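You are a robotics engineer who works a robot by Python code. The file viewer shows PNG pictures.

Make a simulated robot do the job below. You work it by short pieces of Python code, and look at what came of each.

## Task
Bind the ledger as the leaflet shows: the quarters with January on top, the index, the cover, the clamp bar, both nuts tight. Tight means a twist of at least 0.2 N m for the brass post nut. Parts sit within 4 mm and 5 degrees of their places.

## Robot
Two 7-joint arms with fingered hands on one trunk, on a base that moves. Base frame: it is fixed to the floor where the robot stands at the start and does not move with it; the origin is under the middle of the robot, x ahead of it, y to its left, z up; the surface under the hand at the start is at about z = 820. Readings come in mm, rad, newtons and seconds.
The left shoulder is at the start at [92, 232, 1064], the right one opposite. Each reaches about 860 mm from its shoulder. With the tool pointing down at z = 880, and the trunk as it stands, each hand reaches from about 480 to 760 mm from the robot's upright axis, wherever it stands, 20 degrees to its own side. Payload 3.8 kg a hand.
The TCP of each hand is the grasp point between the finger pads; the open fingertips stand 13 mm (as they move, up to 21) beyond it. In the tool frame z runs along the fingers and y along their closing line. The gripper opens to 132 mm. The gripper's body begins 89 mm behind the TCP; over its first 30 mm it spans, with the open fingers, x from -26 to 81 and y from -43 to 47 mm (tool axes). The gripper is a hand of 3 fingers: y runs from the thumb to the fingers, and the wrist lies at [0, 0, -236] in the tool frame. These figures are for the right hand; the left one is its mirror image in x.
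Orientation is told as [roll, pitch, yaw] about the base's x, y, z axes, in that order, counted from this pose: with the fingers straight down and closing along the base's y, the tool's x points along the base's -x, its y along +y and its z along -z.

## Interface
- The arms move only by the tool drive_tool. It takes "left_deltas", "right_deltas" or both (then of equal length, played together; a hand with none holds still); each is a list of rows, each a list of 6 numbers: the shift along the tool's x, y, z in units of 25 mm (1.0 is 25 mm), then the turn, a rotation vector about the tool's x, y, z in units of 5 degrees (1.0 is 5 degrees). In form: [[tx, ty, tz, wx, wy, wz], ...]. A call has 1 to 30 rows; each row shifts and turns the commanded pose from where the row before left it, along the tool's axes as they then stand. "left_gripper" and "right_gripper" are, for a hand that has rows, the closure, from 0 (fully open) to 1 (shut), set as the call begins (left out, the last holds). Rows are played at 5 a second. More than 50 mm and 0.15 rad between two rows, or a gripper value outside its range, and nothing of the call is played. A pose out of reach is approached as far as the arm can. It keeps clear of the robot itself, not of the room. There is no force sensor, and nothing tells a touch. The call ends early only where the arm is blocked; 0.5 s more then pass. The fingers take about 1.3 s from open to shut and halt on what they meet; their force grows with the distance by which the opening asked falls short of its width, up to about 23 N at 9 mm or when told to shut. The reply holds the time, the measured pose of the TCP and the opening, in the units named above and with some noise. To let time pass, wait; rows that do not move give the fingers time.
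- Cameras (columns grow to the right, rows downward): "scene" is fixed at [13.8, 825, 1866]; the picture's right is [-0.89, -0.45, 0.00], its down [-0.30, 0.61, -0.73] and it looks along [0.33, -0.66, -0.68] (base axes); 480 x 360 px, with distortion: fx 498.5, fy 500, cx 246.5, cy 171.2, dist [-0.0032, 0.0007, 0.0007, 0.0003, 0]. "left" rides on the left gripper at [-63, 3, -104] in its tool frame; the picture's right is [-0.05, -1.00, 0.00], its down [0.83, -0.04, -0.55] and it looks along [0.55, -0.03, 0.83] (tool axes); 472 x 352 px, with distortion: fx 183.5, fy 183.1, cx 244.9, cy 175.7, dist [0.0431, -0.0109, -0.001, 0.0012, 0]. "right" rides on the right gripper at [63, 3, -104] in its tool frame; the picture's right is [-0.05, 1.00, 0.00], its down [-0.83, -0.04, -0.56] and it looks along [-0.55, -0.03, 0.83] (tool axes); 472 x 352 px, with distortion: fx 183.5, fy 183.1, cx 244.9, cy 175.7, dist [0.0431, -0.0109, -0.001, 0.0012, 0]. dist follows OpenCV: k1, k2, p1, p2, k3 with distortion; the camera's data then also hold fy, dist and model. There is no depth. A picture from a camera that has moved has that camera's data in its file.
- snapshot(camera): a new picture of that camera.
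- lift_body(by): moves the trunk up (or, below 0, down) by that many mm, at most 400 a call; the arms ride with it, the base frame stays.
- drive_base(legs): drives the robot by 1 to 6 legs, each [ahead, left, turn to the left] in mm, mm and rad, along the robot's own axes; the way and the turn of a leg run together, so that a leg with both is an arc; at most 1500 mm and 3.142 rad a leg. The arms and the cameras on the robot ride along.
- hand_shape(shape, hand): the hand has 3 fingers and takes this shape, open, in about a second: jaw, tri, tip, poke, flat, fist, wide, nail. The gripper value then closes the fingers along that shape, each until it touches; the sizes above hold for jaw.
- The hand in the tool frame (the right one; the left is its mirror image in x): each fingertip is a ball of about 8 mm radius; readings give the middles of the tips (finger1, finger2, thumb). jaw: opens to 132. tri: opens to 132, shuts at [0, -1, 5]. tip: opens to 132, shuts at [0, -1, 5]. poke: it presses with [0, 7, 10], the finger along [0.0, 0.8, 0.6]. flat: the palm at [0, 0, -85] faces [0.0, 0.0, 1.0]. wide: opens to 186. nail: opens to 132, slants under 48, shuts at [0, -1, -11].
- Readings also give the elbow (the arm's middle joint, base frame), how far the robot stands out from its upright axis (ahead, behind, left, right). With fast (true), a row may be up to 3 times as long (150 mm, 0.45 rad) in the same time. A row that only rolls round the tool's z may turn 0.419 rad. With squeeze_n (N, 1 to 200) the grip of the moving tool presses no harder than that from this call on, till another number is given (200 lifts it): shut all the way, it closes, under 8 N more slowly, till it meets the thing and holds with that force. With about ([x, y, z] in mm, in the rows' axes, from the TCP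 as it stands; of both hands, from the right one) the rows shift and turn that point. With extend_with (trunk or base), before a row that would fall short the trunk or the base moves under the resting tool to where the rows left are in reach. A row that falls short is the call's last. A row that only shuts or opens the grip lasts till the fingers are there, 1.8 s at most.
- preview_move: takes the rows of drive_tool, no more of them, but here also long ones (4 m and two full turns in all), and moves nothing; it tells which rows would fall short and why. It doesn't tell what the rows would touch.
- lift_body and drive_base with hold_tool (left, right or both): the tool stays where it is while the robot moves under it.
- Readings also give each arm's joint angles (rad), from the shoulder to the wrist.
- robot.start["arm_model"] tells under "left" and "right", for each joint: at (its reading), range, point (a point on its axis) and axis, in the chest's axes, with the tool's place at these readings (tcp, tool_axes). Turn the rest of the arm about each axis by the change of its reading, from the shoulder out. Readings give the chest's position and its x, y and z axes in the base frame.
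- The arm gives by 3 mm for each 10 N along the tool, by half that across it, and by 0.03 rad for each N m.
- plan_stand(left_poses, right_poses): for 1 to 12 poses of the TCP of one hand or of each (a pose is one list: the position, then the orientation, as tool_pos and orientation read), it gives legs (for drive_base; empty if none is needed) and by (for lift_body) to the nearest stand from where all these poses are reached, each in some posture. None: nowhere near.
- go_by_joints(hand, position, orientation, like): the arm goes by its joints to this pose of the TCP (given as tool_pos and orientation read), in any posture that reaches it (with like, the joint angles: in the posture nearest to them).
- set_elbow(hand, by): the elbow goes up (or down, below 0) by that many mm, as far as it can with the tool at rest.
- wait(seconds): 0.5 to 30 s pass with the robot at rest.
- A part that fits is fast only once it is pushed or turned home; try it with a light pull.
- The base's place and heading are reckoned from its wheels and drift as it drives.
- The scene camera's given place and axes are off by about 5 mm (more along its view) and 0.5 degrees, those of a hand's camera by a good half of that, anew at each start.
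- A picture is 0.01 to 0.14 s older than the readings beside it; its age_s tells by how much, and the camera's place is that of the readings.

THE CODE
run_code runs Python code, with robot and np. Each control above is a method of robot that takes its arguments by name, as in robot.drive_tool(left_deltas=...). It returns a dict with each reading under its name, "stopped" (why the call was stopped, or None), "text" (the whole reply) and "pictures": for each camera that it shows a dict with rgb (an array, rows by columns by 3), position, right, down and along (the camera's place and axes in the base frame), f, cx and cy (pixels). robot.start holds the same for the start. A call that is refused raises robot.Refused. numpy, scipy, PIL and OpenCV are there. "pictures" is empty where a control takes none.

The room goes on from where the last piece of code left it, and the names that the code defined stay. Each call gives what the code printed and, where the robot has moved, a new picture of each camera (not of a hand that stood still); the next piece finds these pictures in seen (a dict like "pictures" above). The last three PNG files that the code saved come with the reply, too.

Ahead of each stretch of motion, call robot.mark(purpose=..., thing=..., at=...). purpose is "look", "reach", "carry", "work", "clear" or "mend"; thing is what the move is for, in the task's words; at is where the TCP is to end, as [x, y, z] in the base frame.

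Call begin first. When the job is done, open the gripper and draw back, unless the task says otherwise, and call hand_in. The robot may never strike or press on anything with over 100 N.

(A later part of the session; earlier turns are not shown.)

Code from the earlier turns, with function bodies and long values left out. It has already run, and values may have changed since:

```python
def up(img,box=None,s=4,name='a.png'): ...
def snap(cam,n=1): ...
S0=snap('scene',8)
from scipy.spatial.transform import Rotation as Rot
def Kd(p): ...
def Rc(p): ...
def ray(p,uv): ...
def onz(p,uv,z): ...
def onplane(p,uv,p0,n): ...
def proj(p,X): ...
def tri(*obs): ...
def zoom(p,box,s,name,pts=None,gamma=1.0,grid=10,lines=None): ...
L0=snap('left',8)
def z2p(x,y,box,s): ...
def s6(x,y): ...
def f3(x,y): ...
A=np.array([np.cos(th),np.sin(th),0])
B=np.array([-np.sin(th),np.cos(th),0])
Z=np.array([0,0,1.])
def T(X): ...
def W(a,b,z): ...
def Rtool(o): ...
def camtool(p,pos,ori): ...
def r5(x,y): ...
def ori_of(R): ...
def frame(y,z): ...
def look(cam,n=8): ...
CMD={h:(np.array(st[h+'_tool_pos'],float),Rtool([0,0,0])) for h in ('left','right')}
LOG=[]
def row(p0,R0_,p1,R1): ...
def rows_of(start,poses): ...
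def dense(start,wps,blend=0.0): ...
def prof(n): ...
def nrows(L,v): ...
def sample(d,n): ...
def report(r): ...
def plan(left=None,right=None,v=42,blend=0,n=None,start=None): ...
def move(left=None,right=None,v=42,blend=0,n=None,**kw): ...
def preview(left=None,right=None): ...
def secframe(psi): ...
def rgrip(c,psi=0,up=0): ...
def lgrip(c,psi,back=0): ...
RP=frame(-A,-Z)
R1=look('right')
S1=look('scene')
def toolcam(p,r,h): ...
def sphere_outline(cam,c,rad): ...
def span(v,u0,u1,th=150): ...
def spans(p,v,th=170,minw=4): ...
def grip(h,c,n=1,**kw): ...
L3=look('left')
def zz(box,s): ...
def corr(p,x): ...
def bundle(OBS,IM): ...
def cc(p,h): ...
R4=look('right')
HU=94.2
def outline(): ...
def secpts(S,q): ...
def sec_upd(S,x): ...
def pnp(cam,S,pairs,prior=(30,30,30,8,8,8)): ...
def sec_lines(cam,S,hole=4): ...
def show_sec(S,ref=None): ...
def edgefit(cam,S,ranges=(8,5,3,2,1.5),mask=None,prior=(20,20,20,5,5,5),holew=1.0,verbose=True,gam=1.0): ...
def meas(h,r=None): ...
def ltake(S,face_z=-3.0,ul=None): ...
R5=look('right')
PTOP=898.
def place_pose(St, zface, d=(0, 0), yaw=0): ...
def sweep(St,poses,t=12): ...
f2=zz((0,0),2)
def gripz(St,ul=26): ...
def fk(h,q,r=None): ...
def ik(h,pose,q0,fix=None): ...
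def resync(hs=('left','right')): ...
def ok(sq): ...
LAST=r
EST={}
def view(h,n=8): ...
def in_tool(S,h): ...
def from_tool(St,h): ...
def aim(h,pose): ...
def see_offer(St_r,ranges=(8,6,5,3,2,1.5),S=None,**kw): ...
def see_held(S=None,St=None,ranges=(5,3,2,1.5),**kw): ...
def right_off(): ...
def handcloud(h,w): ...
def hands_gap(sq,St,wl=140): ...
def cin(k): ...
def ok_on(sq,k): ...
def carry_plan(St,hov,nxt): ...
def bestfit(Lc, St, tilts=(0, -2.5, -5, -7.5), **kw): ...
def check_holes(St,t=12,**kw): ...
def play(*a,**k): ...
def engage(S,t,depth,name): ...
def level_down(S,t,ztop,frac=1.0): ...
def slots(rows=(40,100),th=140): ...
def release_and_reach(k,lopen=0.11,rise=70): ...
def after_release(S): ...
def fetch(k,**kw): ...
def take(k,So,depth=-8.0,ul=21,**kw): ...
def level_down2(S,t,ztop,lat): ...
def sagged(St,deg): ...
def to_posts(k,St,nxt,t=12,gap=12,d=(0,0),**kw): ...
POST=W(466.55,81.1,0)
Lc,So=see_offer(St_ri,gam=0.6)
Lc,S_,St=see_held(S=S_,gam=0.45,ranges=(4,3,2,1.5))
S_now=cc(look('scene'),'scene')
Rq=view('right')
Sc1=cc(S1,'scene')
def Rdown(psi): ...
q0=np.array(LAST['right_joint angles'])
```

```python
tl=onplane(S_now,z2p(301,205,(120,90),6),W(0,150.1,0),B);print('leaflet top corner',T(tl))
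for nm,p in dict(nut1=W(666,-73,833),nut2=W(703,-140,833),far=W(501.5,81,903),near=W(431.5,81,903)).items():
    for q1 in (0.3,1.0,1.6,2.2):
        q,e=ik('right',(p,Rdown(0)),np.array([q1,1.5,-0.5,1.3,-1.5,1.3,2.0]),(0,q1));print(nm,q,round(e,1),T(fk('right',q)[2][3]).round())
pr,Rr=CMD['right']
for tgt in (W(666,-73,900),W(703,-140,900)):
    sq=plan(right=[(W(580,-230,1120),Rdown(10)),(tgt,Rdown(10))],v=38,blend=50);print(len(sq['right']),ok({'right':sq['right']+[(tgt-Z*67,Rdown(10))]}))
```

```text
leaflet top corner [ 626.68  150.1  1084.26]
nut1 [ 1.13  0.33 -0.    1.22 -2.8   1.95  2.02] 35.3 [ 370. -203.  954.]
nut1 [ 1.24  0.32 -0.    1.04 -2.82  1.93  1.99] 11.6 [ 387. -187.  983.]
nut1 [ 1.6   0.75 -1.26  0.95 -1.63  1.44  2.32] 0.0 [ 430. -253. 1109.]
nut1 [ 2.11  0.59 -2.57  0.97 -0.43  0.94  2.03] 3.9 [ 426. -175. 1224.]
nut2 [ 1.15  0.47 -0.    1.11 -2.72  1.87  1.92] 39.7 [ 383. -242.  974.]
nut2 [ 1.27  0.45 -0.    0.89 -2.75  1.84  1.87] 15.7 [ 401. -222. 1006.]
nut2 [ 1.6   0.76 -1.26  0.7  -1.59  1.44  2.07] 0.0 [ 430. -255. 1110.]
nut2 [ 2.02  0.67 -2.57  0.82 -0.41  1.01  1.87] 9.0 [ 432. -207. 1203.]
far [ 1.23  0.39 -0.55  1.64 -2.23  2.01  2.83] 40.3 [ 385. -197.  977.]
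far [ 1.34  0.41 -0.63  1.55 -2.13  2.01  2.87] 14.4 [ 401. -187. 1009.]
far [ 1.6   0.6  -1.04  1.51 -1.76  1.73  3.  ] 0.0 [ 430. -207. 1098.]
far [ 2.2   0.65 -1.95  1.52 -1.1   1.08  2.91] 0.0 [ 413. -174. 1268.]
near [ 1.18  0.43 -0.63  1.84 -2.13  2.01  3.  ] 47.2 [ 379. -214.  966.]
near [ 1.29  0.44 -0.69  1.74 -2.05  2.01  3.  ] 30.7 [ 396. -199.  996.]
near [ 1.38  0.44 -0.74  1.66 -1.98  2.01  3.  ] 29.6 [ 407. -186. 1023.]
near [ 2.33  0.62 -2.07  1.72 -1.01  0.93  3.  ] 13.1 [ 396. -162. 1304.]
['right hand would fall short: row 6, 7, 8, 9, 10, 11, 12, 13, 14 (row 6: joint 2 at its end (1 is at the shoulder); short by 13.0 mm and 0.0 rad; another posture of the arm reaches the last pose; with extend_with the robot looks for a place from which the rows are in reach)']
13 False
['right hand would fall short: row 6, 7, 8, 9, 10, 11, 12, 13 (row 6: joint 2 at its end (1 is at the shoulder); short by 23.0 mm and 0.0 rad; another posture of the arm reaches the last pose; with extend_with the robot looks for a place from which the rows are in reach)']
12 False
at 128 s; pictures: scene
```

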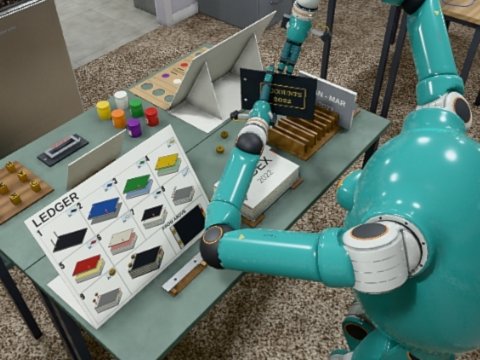

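```python
view('left',1);Sp=sagged(St,1.8)
hov=aim('left',place_pose(Sp,PTOP+4+9))
sq=carry_plan(Sp,hov,None);g=hands_gap({'left':sq['left'],'right':[CMD['right']]*len(sq['left'])},Sp);print(g,sweep(Sp,sq['left'],4));assert ok(sq) and g.min()>8
robot.mark(purpose='carry',thing='cover, onto the posts',at=hov[0].tolist())
play(sq);Lc,Sh,St=check_holes(Sp,4,gam=0.7)
```

```text
[ 10.  12.  18.  22.  27.  30.  34.  40.  46.  55.  71.  92. 108. 103.  95.  86.  76.  67.  65.] (np.float64(29.3), np.float64(4.1))
t 132.7 stopped None
left T [463.82   8.46 905.8 ] err [-1.53  2.55  2.63] roterr deg [ 0.04 -0.3  -0.29] open 134.0 q [ 1.67  0.27 -1.03  1.37 -1.82  1.76  1.15] elb [ 323.  266. 1091.]
right T [ 485.99 -159.12 1161.5 ] err [-2.5   0.05  2.92] roterr deg [ 0.48 -0.11  0.35] open 24.6 q [-0.55  2.31  1.36  1.75 -1.08  1.58  2.16] elb [ 275. -417. 1321.]
edges 159 inliers 150 holes 31 25 rms 0.15
centre [464.67 -12.7  910.44] u [  0.82 100.     0.29] v [99.99 -0.82 -1.28] n [ 1.28 -0.3  99.99]
in tool [20.48 -0.86 -4.58] tilt [-1.    0.17] yaw 0.19 [[-12.0, 75.5, 3.9], [12.1, 76.2, 3.7], [0.2, -78.5, 1.5]]
face z at grip [ -0.24 -70.79  -4.73] [12.24 69.17 -4.94] [-11.75  69.25  -5.36]
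hole bottom - post [ -1.15   0.7  907.16]
hole bottom - post [ -1.16   0.13 906.26]
at 133 s; pictures: scene, left, a.png, b.png
```

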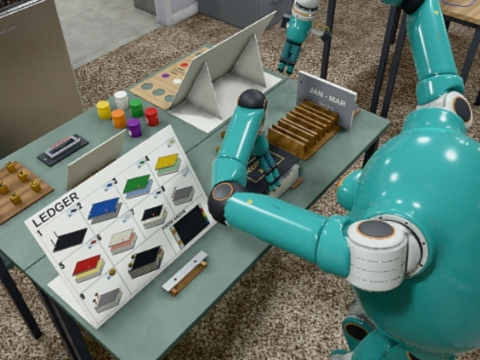

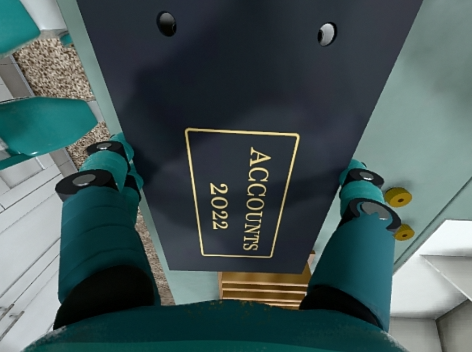

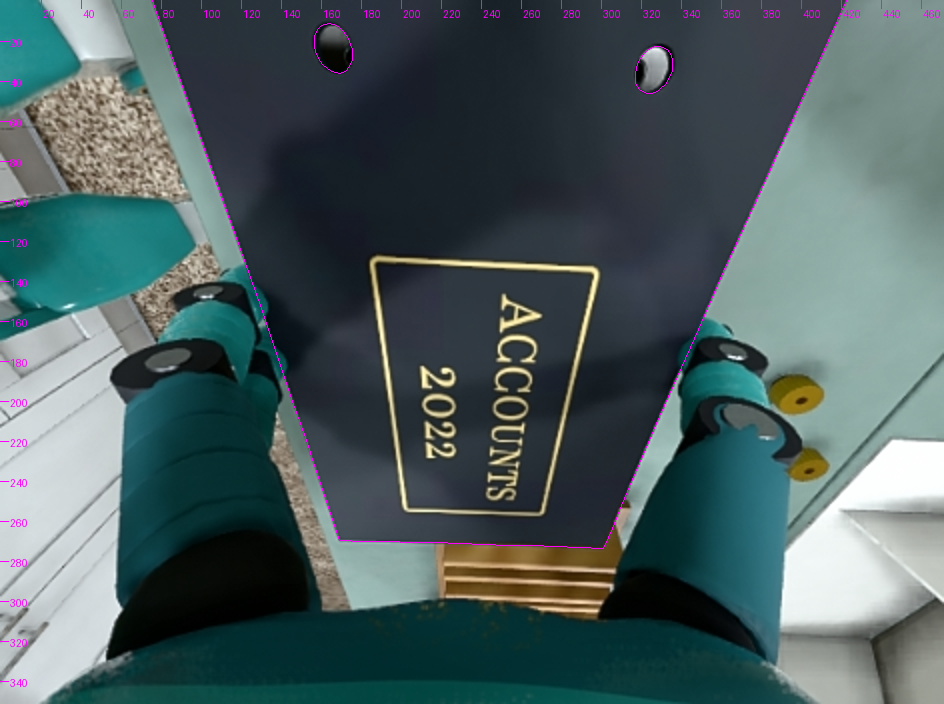

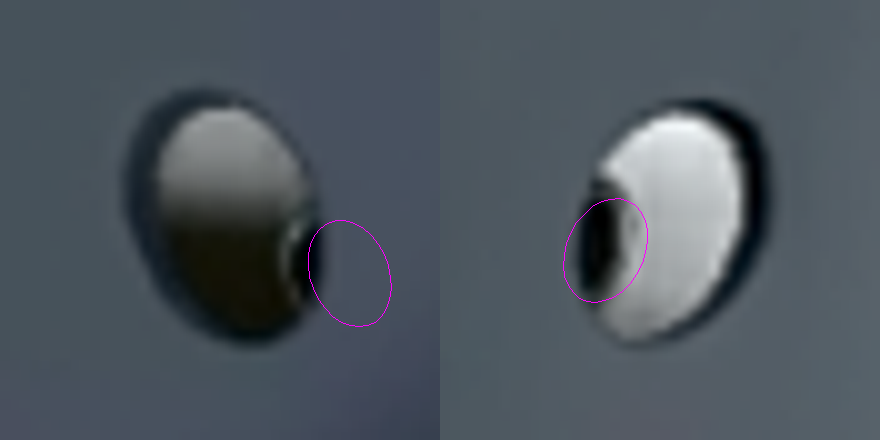

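```python
P_keep=POST.copy();POST=W(465.8,81.3,0)
r=engage(Sh,4,8,'cover');POST=P_keep
Lc,Sh,St=check_holes(St,4,gam=0.7)
```

```text
lat [ 0.4  -0.21 -0.  ] gap 8.7 yaw -0.47
t 133.9 stopped None
left T [465.44   5.86 889.6 ] err [-0.91  0.16  3.14] roterr deg [ 0.05 -0.24 -0.35] open 134.0 q [ 1.65  0.26 -1.05  1.36 -1.84  1.74  1.14] elb [ 321.  267. 1083.]
right T [ 486.13 -159.29 1161.4 ] err [-2.36 -0.12  2.82] roterr deg [ 0.48 -0.11  0.35] open 24.6 q [-0.55  2.31  1.36  1.75 -1.08  1.58  2.16] elb [ 275. -417. 1321.]
edges 162 inliers 151 holes 34 25 rms 0.13
centre [466.68 -13.83 893.82] u [  0.11 100.     0.44] v [99.99 -0.1  -1.58] n [ 1.57 -0.44 99.99]
in tool [20.42 -0.95 -4.55] tilt [-1.05  0.29] yaw 0.17 [[-12.0, 75.5, 3.9], [12.1, 76.2, 3.7], [0.2, -78.5, 1.5]]
face z at grip [ -0.21 -70.89  -4.57] [12.22 69.07 -5.05] [-11.78  69.15  -5.49]
hole bottom - post [  0.17  -0.68 890.79]
hole bottom - post [  0.16  -0.75 889.68]
at 134 s; pictures: scene, left, a.png, b.png
```

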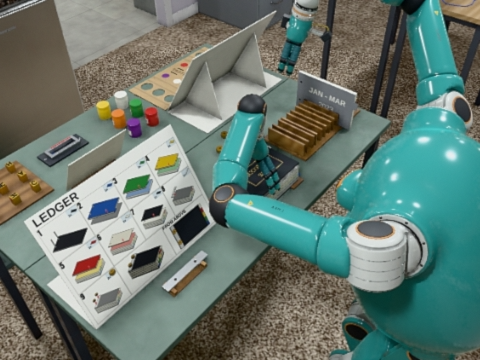

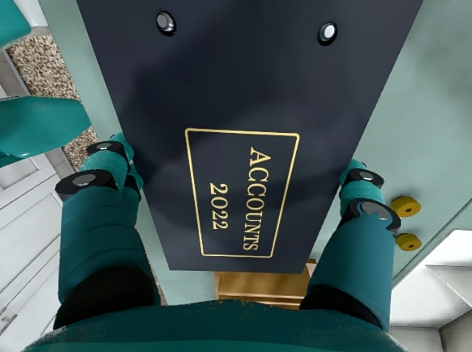

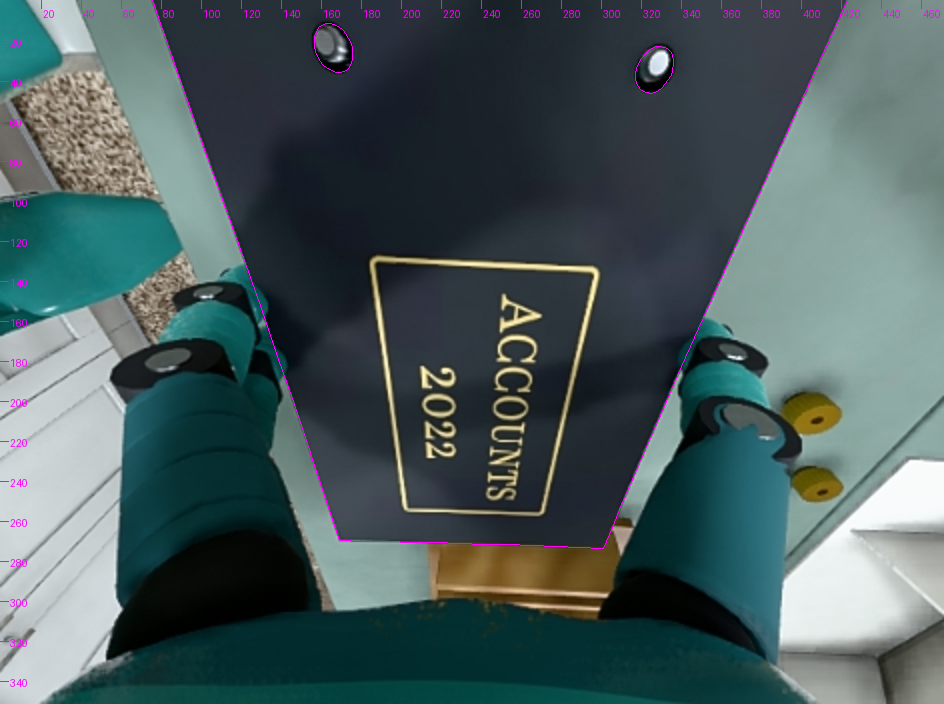

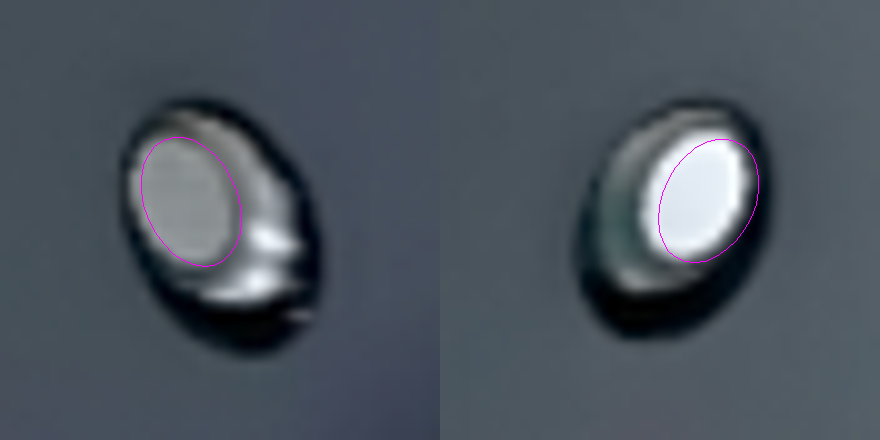

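```python
wp=level_down2(Sh,4,881.0+0.8,W(-0.2,0.5,0))
robot.mark(purpose='carry',thing='cover, down the posts',at=wp[-1][0].tolist())
r=move(left=wp,v=8,blend=2)
Lc,Sh,St=check_holes(St,4,gam=0.7)
assert abs(Sh[0][2]-886)<3
r=release_and_reach(None,rise=50)
Lc=view('left');Sb=edgefit(Lc,Sh,(4,3,2,1.5),gam=0.7);show_sec(Sb);zoom(Lc,(100,0,400,280),3,'c.png',lines=sec_lines(Lc,Sb),gamma=0.7)
```

```text
t 134.6 stopped None
left T [467.76   6.49 882.9 ] err [1.56 0.31 4.57] roterr deg [ 0.3  -0.09 -0.28] open 134.0 q [ 1.64  0.26 -1.06  1.37 -1.86  1.72  1.15] elb [ 318.  268. 1084.]
right T [ 486.01 -159.22 1161.4 ] err [-2.48 -0.04  2.82] roterr deg [ 0.48 -0.11  0.35] open 24.6 q [-0.55  2.31  1.36  1.75 -1.08  1.58  2.16] elb [ 275. -417. 1321.]
edges 155 inliers 146 holes 27 18 rms 0.17
centre [468.33 -13.3  887.1 ] u [ -0.   100.     0.55] v [100.     0.    -0.51] n [  0.51  -0.55 100.  ]
in tool [20.05 -0.92 -4.54] tilt [-1.08  0.39] yaw 0.18 [[-12.0, 75.5, 3.9], [12.1, 76.2, 3.7], [0.2, -78.5, 1.5]]
face z at grip [ -0.22 -70.85  -4.44] [12.22 69.11 -5.17] [-11.77  69.18  -5.62]
hole bottom - post [  1.76  -0.18 883.8 ]
hole bottom - post [  1.76  -0.18 883.45]
t 136.6 stopped None
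left T [466.94   6.92 929.9 ] err [0.75 0.74 1.57] roterr deg [ 0.3  -0.09 -0.28] open 166.0 q [ 1.75  0.3  -1.07  1.38 -1.74  1.74  1.17] elb [ 327.  271. 1117.]
right T [ 486.01 -159.22 1161.3 ] err [-2.48 -0.04  2.72] roterr deg [0.34 0.08 0.34] open 24.6 q [-0.55  2.3   1.37  1.75 -1.08  1.58  2.17] elb [ 276. -421. 1318.]
edges 194 inliers 186 holes 35 27 rms 0.15
centre [467.18 -13.05 883.48] u [  0.14 100.     0.03] v [100.    -0.14  -0.43] n [  0.43  -0.03 100.  ]
at 137 s; pictures: scene, left, a.png, b.png, c.png
```

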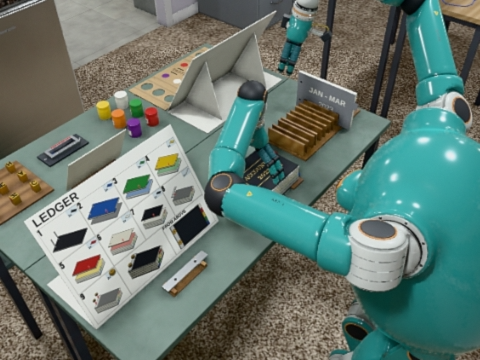

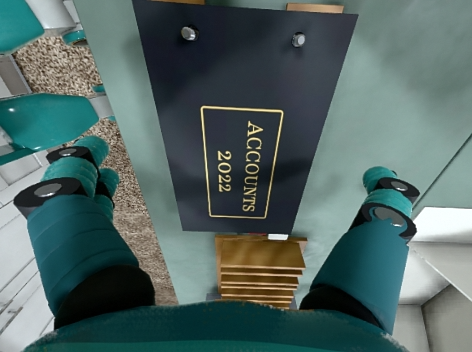

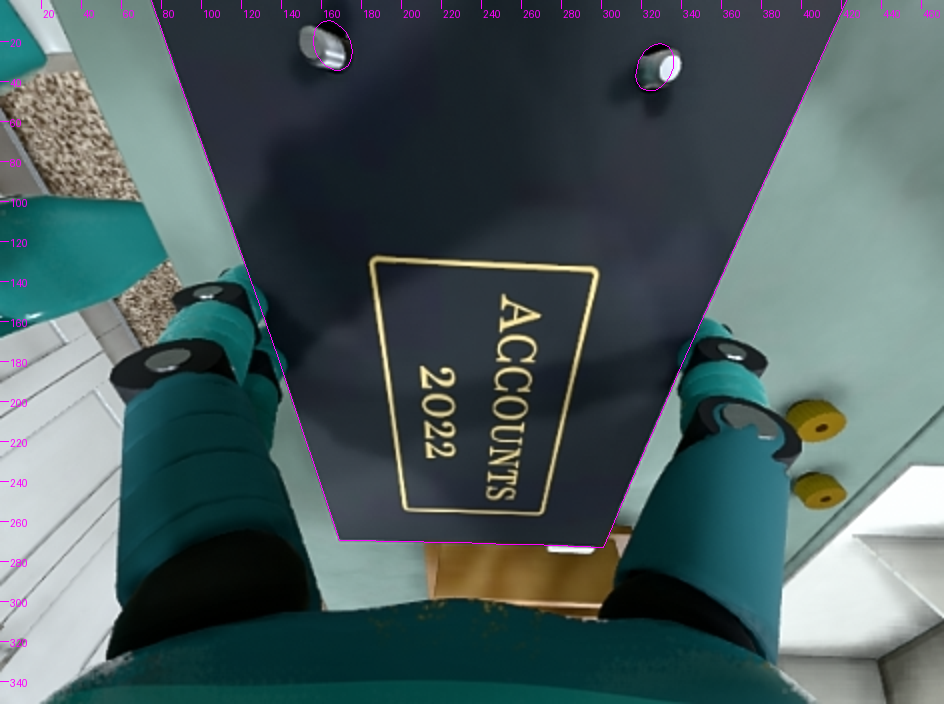

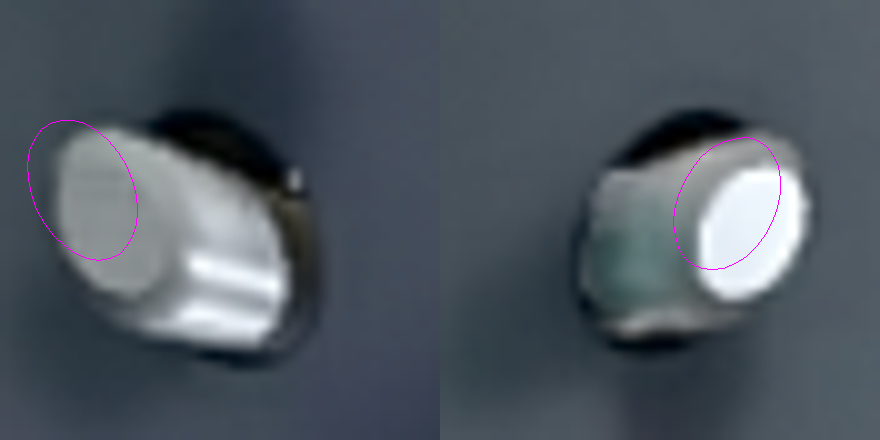

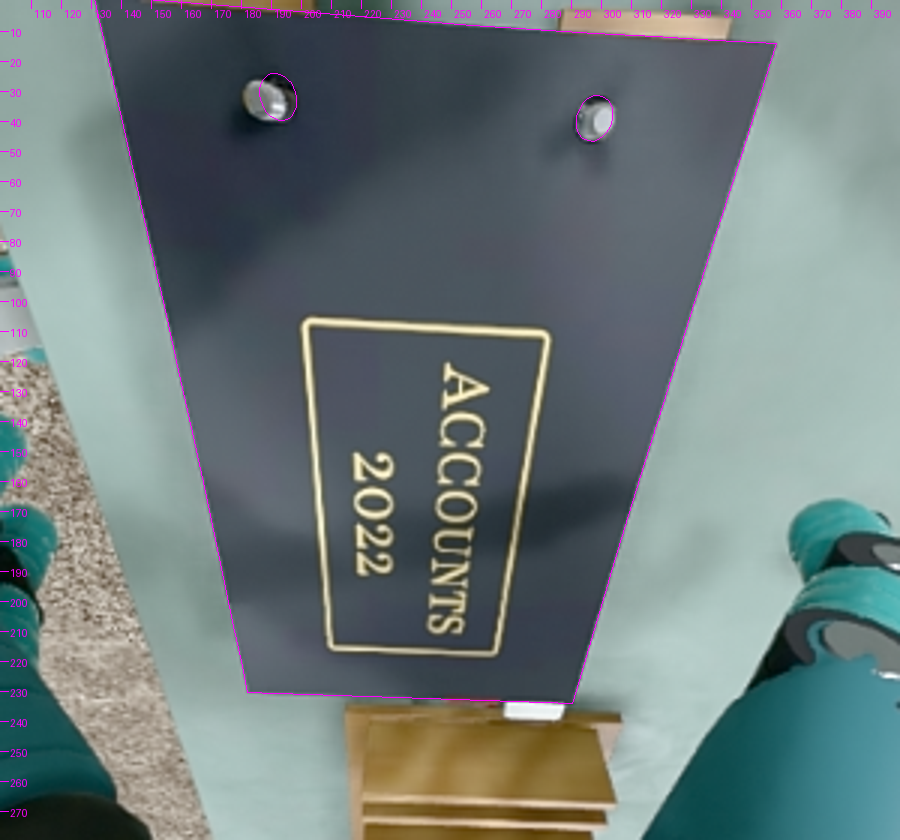

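```python
Scover=Sb
g=aim('left',(W(420,333,880),RP))
robot.mark(purpose='reach',thing='clamp bar',at=g[0].tolist())
r=robot.hand_shape(shape='jaw',hand='left');LAST=r;LOG.append(r)
sq=plan(left=[(W(415,60,935),g[1]),(g[0]+W(-3,-40,45),g[1]),g],v=40,blend=35);assert ok(sq)
r=play(sq,lg=0.68)
Lb=view('left');zoom(Lb,(130,0,370,260),4,'a.png');print(LAST['left_fingertips'])
```

```text
t 140.2 stopped None
left T [418.68 330.51 880.1 ] err [-0.2  -1.41  1.52] roterr deg [ 0.16 -0.41 -0.04] open 41.8 q [ 1.37  1.14 -1.    1.83 -1.68  1.59  0.76] elb [ 180.  513. 1113.]
right T [ 486.03 -159.31 1161.5 ] err [-2.46 -0.14  2.92] roterr deg [ 0.46 -0.18  0.34] open 24.6 q [-0.55  2.31  1.37  1.75 -1.08  1.58  2.16] elb [ 276. -418. 1320.]
[[-12.4, 29.4, 3.6], [11.8, 28.6, 6.3], [-0.7, -31.4, 4.4]]
at 140 s; pictures: scene, left, a.png
```

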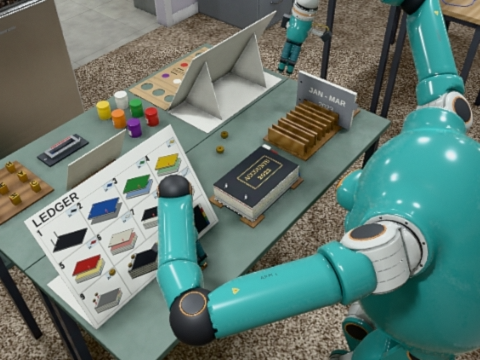

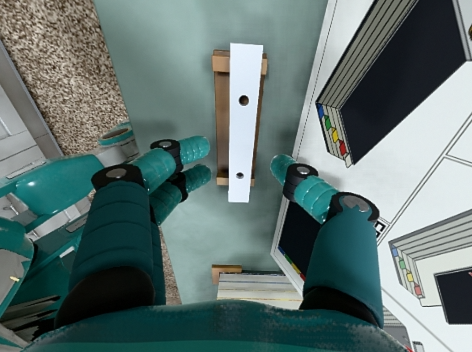

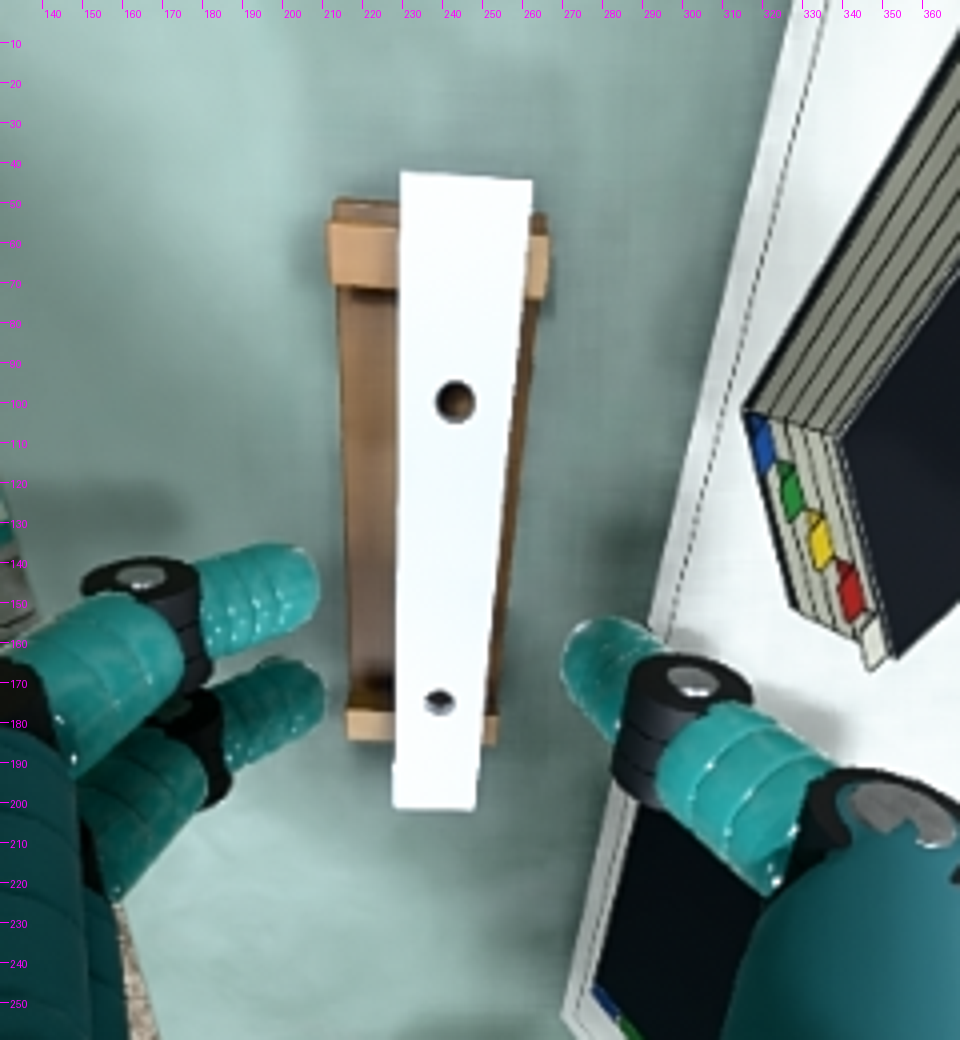

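```python
lb=zz((130,0),4);L0c=cc(L0,'left');l0b=zz((0,10),10)
bp=dict(h1=(lb(455,401),l0b(421,350)),h2=(lb(439,702),l0b(937,510)),c1=(lb(400,171),l0b(178,353)),c2=(lb(532,180),l0b(128,178)),c3=(lb(393,808),l0b(1189,664)),c4=(lb(476,810),l0b(1180,508)),
  blkN=(lb(328,224),l0b(288,460)),blk2=(lb(347,740),l0b(1087,705)))
for k,(a_,b_) in bp.items():
    X,e=tri((Lb,a_),(L0c,b_));print(k,T(X),e,T(onz(Lb,a_,840)),T(onz(Lb,a_,843)))
zoom(Lb,(205,35,275,115),12,'a.png');zoom(Lb,(205,160,275,210),12,'b.png')
```

```text
h1 [419.85 366.16 839.98] [0.2, 0.2] [419.61 366.11 840.  ] [419.59 366.72 843.  ]
h2 [419.95 296.57 839.67] [0.4, 0.4] [419.58 296.69 840.  ] [419.57 298.69 843.  ]
c1 [409.12 400.38 840.7 ] [0.4, 0.4] [408.68 400.32 840.  ] [408.88 400.25 843.  ]
c2 [430.66 400.56 839.96] [0.4, 0.4] [430.29 400.44 840.  ] [430.05 400.37 843.  ]
c3 [408.96 261.33 839.91] [0.3, 0.3] [408.64 261.31 840.  ] [408.84 264.02 843.  ]
c4 [431.42 261.03 838.96] [0.2, 0.2] [431.18 261.93 840.  ] [430.94 264.62 843.  ]
blkN [396.99 392.51 837.09] [0.8, 0.8] [396.65 392.47 840.  ] [397.1  392.56 843.  ]
blk2 [396.44 280.4  835.54] [0.3, 0.3] [396.77 283.68 840.  ] [397.21 285.94 843.  ]
at 140 s; pictures: a.png, b.png
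```

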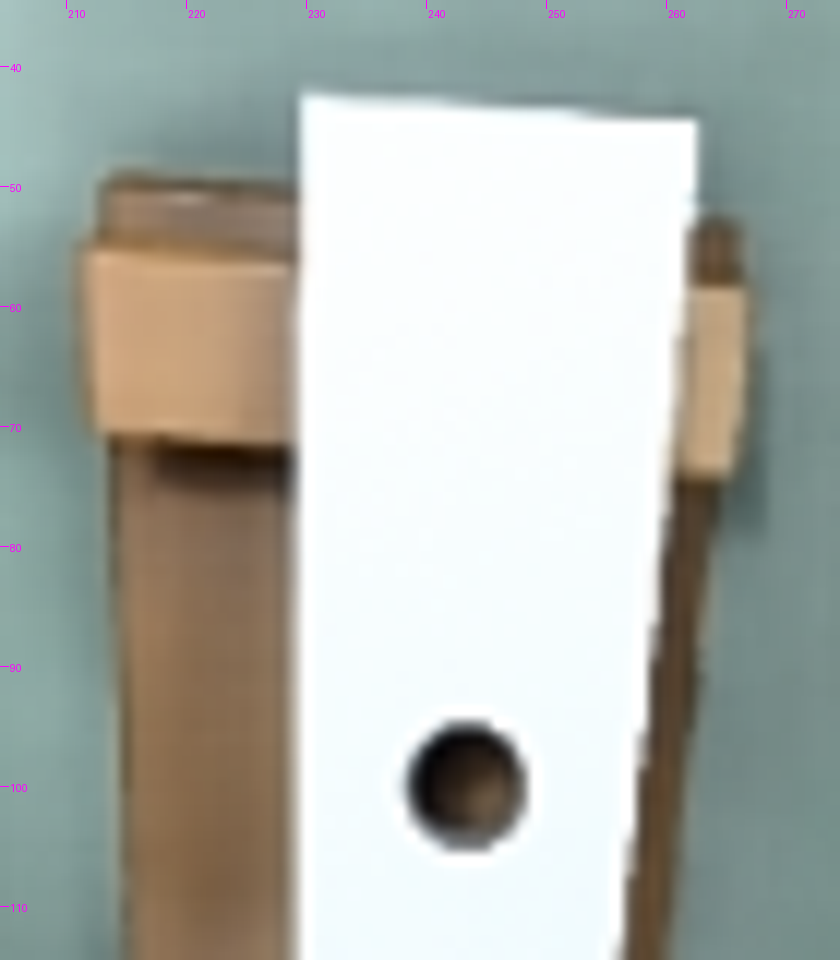

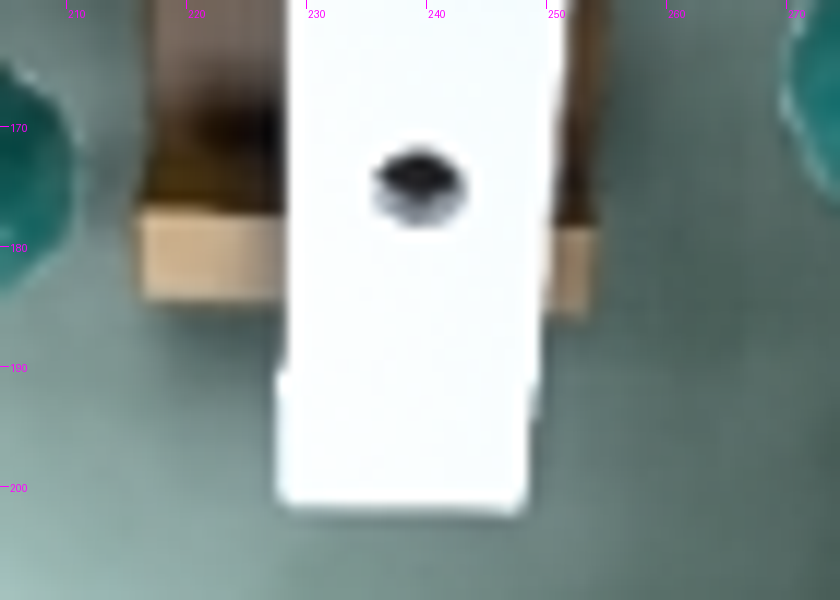

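```python
g=aim('left',(W(419.6,331.3,841.8),RP))
robot.mark(purpose='reach',thing='clamp bar',at=g[0].tolist())
r=move(left=[g],v=16,lg=0.72)
def bar_outline():
    pts=[];tan=[]
    for v in np.arange(-8,9,2): pts+=[(70,v,0),(-70,v,0)];tan+=[(0,1,0)]*2
    for u in np.arange(-66,67,3): pts+=[(u,11,0),(u,-11,0)];tan+=[(1,0,0)]*2
    for s in(-1,1):
        for t in np.arange(0,2*np.pi,np.pi/10): pts.append((s*35+3.9*np.cos(t),3.9*np.sin(t),0));tan.append((-np.sin(t),np.cos(t),0))
    return np.array(pts,float),np.array(tan,float)
def bar_lines(cam,S):
    t=np.linspace(0,1,12)[:,None];C=np.array([(70,11,0),(70,-11,0),(-70,-11,0),(-70,11,0)],float)
    out=[proj(cam,secpts(S,C[i]+(C[(i+1)%4]-C[i])*t)) for i in range(4)];a=np.linspace(0,2*np.pi,30)
    for s in(-1,1): out.append(proj(cam,secpts(S,np.c_[s*35+3.9*np.cos(a),3.9*np.sin(a),0*a])))
    return out
def fitbar(cam,S,ranges=(6,4,3,2,1.5)):
    global outline
    keep=outline;outline=bar_outline
    try: return edgefit(cam,S,ranges,prior=(10,10,10,3,3,3))
    finally: outline=keep
Sbar=(W(419.6,331.3,840),np.array([B,A,Z]).T)
Lb=view('left');Sbar=fitbar(Lb,Sbar);show_sec(Sbar);print(in_tool(Sbar,'left'),LAST['left_fingertips'])
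zoom(Lb,(130,0,370,270),4,'a.png',lines=bar_lines(Lb,Sbar))
```

```text
t 141.4 stopped None
left T [420.02 333.18 842.1 ] err [0.87 0.05 1.73] roterr deg [ 0.34 -0.51 -0.23] open 37.5 q [ 1.32  1.11 -1.03  1.8  -1.74  1.54  0.73] elb [ 178.  513. 1095.]
right T [ 485.99 -159.12 1161.5 ] err [-2.5   0.05  2.92] roterr deg [ 0.46 -0.18  0.34] open 24.6 q [-0.55  2.31  1.37  1.75 -1.08  1.58  2.16] elb [ 276. -418. 1320.]
edges 148 inliers 145 holes 0 0 rms 0.21
centre [420.18 330.83 837.59] u [ -0.23 100.    -0.09] v [99.96  0.23 -2.74] n [ 2.74  0.09 99.96]
(array([3.16, 0.23, 4.32]), array([[-1.  , -0.01, -0.01],
       [ 0.01, -1.  , -0.03],
       [ 0.01,  0.03, -1.  ]])) [[-12.8, 26.2, 4.5], [12.4, 26.0, 5.0], [0.2, -28.2, 3.8]]
at 141 s; pictures: scene, left, a.png
```

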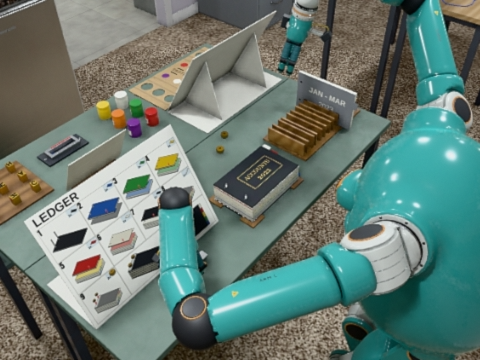

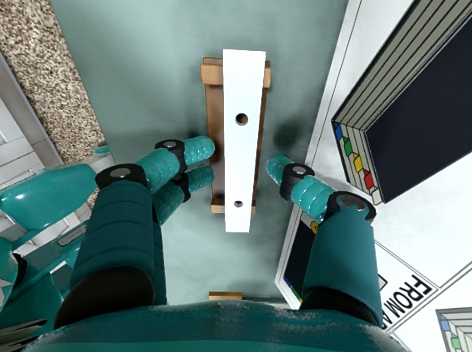

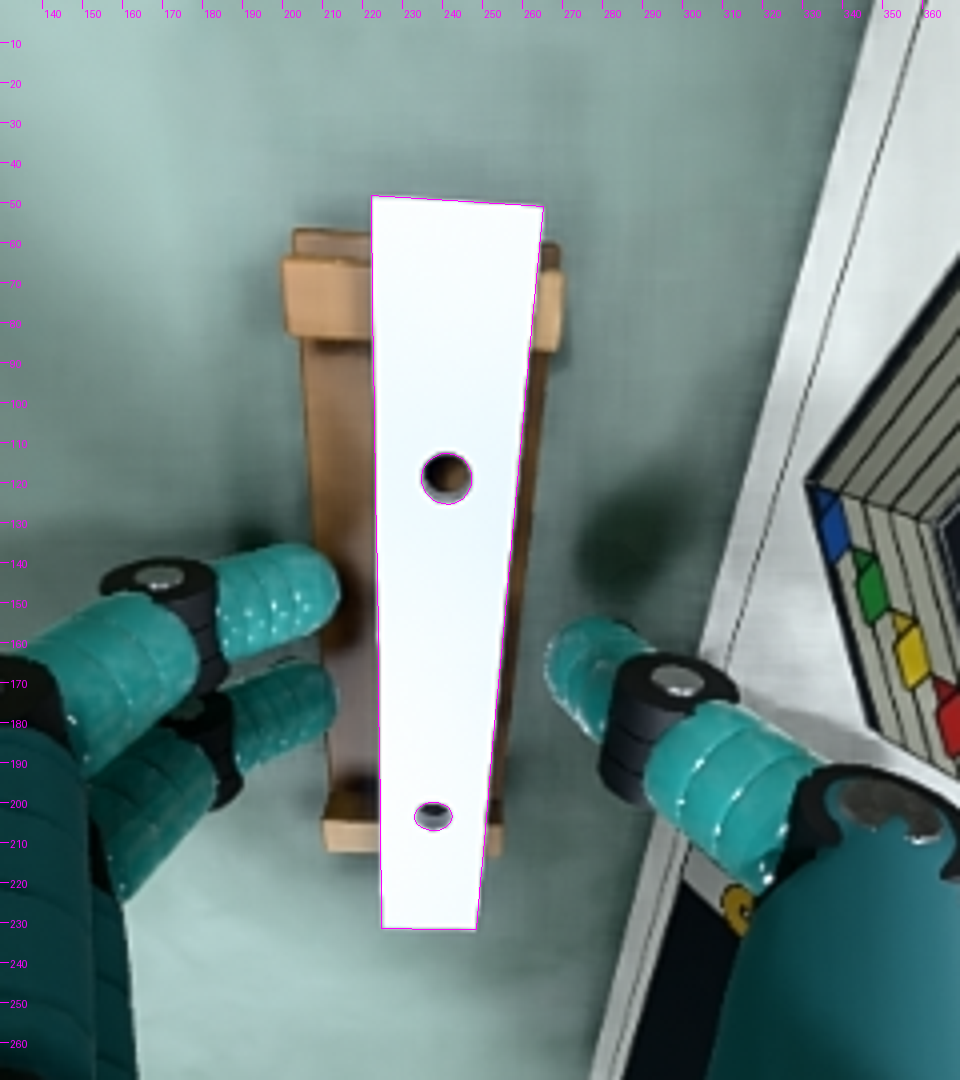

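```python
def blob(cam,c,r=9,dark=True,th=200):
    x,y=int(round(c[0])),int(round(c[1]));a=cam['f64'][y-r:y+r+1,x-r:x+r+1].mean(2)
    w=np.clip((th+30-a)/60,0,1);yy,xx=np.mgrid[-r:r+1,-r:r+1];w*=(xx**2+yy**2<=r*r);return np.array([x+(w*xx).sum()/w.sum(),y+(w*yy).sum()/w.sum()])
h1=blob(Lb,lb(447,478),9);h2=blob(Lb,lb(433,816),7);print(h1,h2)
for z in (837,838,839,840):
    a_,b_=onz(Lb,h1,z),onz(Lb,h2,z);print(z,T(a_),T(b_),np.linalg.norm(a_-b_), np.linalg.norm(onz(Lb,lb(457,200),z)-onz(Lb,lb(429,929),z)))
print(T(EST['left'][0]))
```

```text
[241.2  118.96] [237.92 203.62]
837 [420.07 365.9  837.  ] [420.29 295.35 837.  ] 70.55259249484142 140.82246966519608
838 [420.08 366.19 838.  ] [420.29 296.25 838.  ] 69.94109745936645 139.60192995094124
839 [420.09 366.49 839.  ] [420.3  297.16 839.  ] 69.32960242389153 138.38139023668649
840 [420.09 366.78 840.  ] [420.3  298.06 840.  ] 68.71810738841656 137.16085052243167
[420.41 333.97 841.92]
at 141 s; pictures: none, as the robot has not moved
```

```python
p,R=CMD['left']
r=move(left=[(p-Z*2.2-B*1.0,R)],v=16,quiet=True)
r=grip('left',1.0);print(r['left_fingertips'])
robot.mark(purpose='carry',thing='clamp bar',at=(p+Z*35).tolist())
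r=move(left=[(p+Z*35,R)],v=16)
Lb=view('left');Stb=(np.array([2.2,0,1.8]),np.array([[-1,0,0],[0,-1,0],[0,0,-1.]]))
Sbar=fitbar(Lb,from_tool(Stb,'left'));show_sec(Sbar);Stb=in_tool(Sbar,'left');print(Stb,LAST['left_fingertips'])
zoom(Lb,(130,0,370,270),4,'a.png',lines=bar_lines(Lb,Sbar))
```

```text
t 143.3 stopped None
left T [420.68 333.43 841.3 ] err [1.53 1.3  3.13] roterr deg [ 0.34 -0.51 -0.23] open 18.8 q [ 1.32  1.11 -1.03  1.8  -1.74  1.54  0.73] elb [ 180.  509. 1095.]
right T [ 486.11 -159.19 1161.4 ] err [-2.38 -0.02  2.82] roterr deg [ 0.46 -0.18  0.34] open 24.6 q [-0.55  2.31  1.37  1.75 -1.08  1.58  2.16] elb [ 276. -418. 1320.]
[[-12.4, 17.4, 5.3], [12.0, 16.0, 4.3], [0.0, -17.6, 3.7]]
t 144.4 stopped None
left T [421.43 334.63 879.1 ] err [2.28 1.5  3.73] roterr deg [ 0.34 -0.51 -0.23] open 19.0 q [ 1.37  1.13 -1.    1.82 -1.68  1.6   0.74] elb [ 181.  513. 1113.]
right T [ 486.01 -159.22 1161.5 ] err [-2.48 -0.04  2.92] roterr deg [ 0.46 -0.18  0.34] open 24.6 q [-0.55  2.31  1.37  1.75 -1.08  1.58  2.16] elb [ 276. -418. 1320.]
edges 140 inliers 136 holes 0 0 rms 0.18
centre [421.41 333.08 876.31] u [ -0.28 100.     0.53] v [99.98  0.27  2.21] n [-2.2  -0.54 99.97]
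(array([ 2.29, -0.02,  2.77]), array([[-1.  , -0.01,  0.  ],
       [ 0.01, -1.  ,  0.02],
       [-0.  , -0.02, -1.  ]])) [[-12.5, 16.2, 4.5], [12.0, 16.0, 4.3], [-0.3, -16.4, 3.7]]
at 144 s; pictures: scene, left, a.png
```

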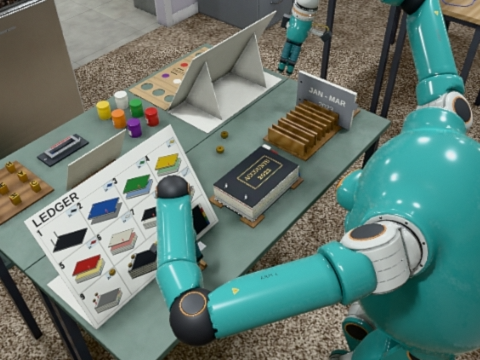

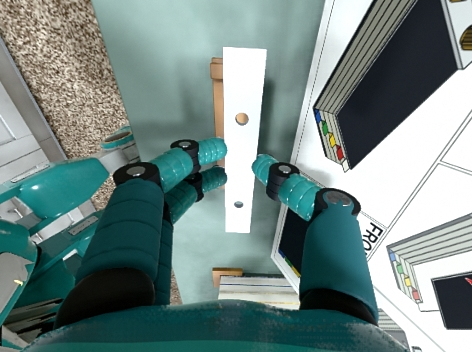

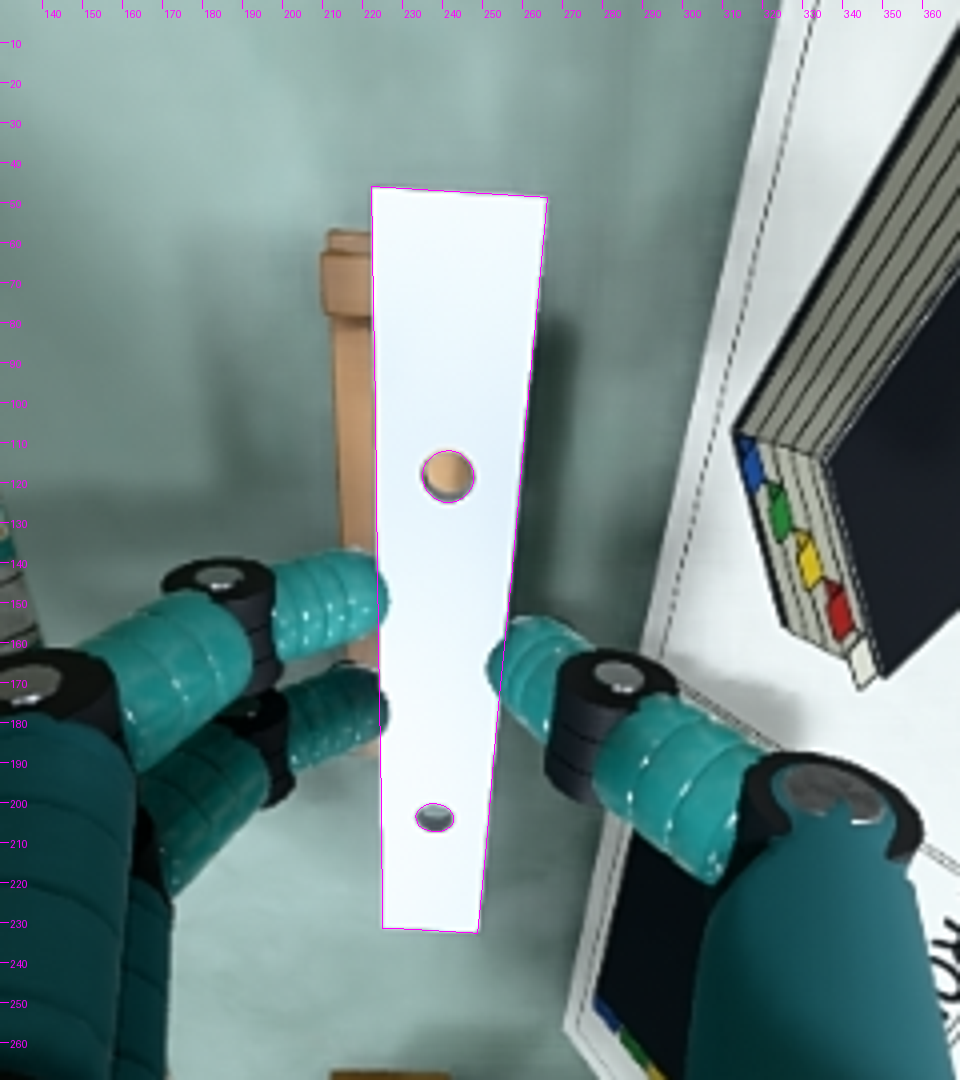

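```python
POST=W(466.6,81.1,0)
def bar_pose(Stb,c):
    M=np.array([A,-B,Z]).T;R=M@Stb[1].T;return (c-R@Stb[0],R)
Stb0=(Stb[0],frame([0.01,1,0],[0,0,1.])@np.diag([-1,-1,-1.]));print(Stb0[1])
Stb0=(Stb[0],Rot.from_rotvec([0,0,np.arctan2(-Stb[1][1,0],-Stb[1][0,0])]).as_matrix()@np.diag([-1,-1,-1.]));print(Stb0[1])
hov=aim('left',bar_pose(Stb0,POST+B*20+Z*(PTOP+4+14)))
p,R=CMD['left'];w=Rot.from_matrix(R.T@hov[1]).as_rotvec();print(np.degrees(w))
wp=[(W(419,290,930),R@Rot.from_rotvec(0.12*w).as_matrix()),(W(440,150,935),R@Rot.from_rotvec(0.85*w).as_matrix()),hov]
sq=plan(left=wp,v=40,blend=30);assert ok(sq)
def leaf_gap(seq,pts):
    n=np.array([-(1084-825),0,(627-473)],float);n/=np.linalg.norm(n);m=1e9
    for p,R in seq:
        X=p+pts@R.T;Xt=np.c_[X@A,X@B,X[:,2]];d=(Xt-np.array([473,0,825]))@n;db=np.maximum(0,150-Xt[:,1]);m=min(m,np.where(d>0,np.hypot(d,db),db).min())
    return round(m,1)
pts=np.r_[handcloud('left',24),secpts(Stb,[(72,12,0),(72,-12,0),(-72,12,0),(-72,-12,0)])];print(leaf_gap(sq['left'],pts))
assert leaf_gap(sq['left'],pts)>15
robot.mark(purpose='carry',thing='clamp bar, onto the posts',at=hov[0].tolist())
r=play(sq)
Lb=view('left');Sbar=fitbar(Lb,from_tool(Stb,'left'));show_sec(Sbar);Stb=in_tool(Sbar,'left');print(Stb[0])
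def postrings(cam,rad=2.0,P=None):
    a=np.linspace(0,2*np.pi,30);P=POST if P is None else P
    return [proj(cam,P+s*35*A+PTOP*Z+rad*(np.cos(a)[:,None]*A+np.sin(a)[:,None]*B)) for s in(-1,1)]
zoom(Lb,(170,0,370,270),4,'a.png',lines=bar_lines(Lb,Sbar)+postrings(Lb),gamma=0.7)
```

```text
[[-1.   -0.01  0.  ]
 [ 0.01 -1.    0.  ]
 [ 0.    0.   -1.  ]]
[[-1.   -0.01  0.  ]
 [ 0.01 -1.    0.  ]
 [ 0.    0.   -1.  ]]
[ 0.16  0.24 90.16]
9.5
Traceback (most recent call last):
  File "code72", line 17, in <module>
    assert leaf_gap(sq['left'],pts)>15
           ^^^^^^^^^^^^^^^^^^^^^^^^^^^
AssertionError
at 144 s; pictures: scene
```

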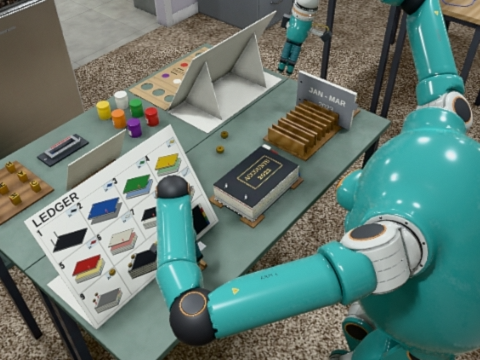

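```python
hov=aim('left',bar_pose(Stb0,POST-B*19+Z*(PTOP+4+15)))
wp=[(W(415,290,932),R@Rot.from_rotvec(0.12*w).as_matrix()),(W(425,120,940),R@Rot.from_rotvec(0.85*w).as_matrix()),hov]
sq=plan(left=wp,v=40,blend=30);assert ok(sq)
print(leaf_gap(sq['left'],pts));assert leaf_gap(sq['left'],pts)>15
print(np.array([T(x[0]) for x in sq['left']]).round())
robot.mark(purpose='carry',thing='clamp bar, onto the posts',at=hov[0].tolist())
r=play(sq)
Lb=view('left');Sbar=fitbar(Lb,from_tool(Stb,'left'));show_sec(Sbar);Stb=in_tool(Sbar,'left');print(Stb[0])
def postrings(cam,rad=2.0,P=None):
    a=np.linspace(0,2*np.pi,30);P=POST if P is None else P
    return [proj(cam,P+s*35*A+PTOP*Z+rad*(np.cos(a)[:,None]*A+np.sin(a)[:,None]*B)) for s in(-1,1)]
zoom(Lb,(150,0,350,270),4,'a.png',lines=bar_lines(Lb,Sbar)+postrings(Lb),gamma=0.7)
```

```text
37.5
[[418. 326. 885.]
 [417. 310. 906.]
 [416. 287. 929.]
 [416. 270. 933.]
 [417. 253. 934.]
 [418. 236. 935.]
 [419. 220. 935.]
 [420. 203. 936.]
 [421. 186. 937.]
 [422. 169. 938.]
 [423. 153. 938.]
 [424. 136. 939.]
 [429. 116. 937.]
 [446.  90. 928.]
 [460.  69. 920.]
 [467.  60. 916.]]
t 148.0 stopped None
left T [468.    60.51 918.8 ] err [1.35 0.63 2.74] roterr deg [ 0.07 -0.45 -0.19] open 19.0 q [ 1.73  0.46 -1.14  1.49 -1.68  1.68 -0.43] elb [ 320.  316. 1127.]
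right T [ 486.01 -159.22 1161.5 ] err [-2.48 -0.04  2.92] roterr deg [ 0.46 -0.18  0.34] open 24.6 q [-0.56  2.31  1.36  1.75 -1.08  1.57  2.16] elb [ 272. -422. 1323.]
edges 140 inliers 136 holes 0 0 rms 0.21
centre [465.62  60.3  915.71] u [100.    -0.22   0.85] v [ -0.24 -99.95   3.12] n [-0.84  3.12 99.95]
[ 2.1  -0.12  2.67]
at 148 s; pictures: scene, left, a.png
```

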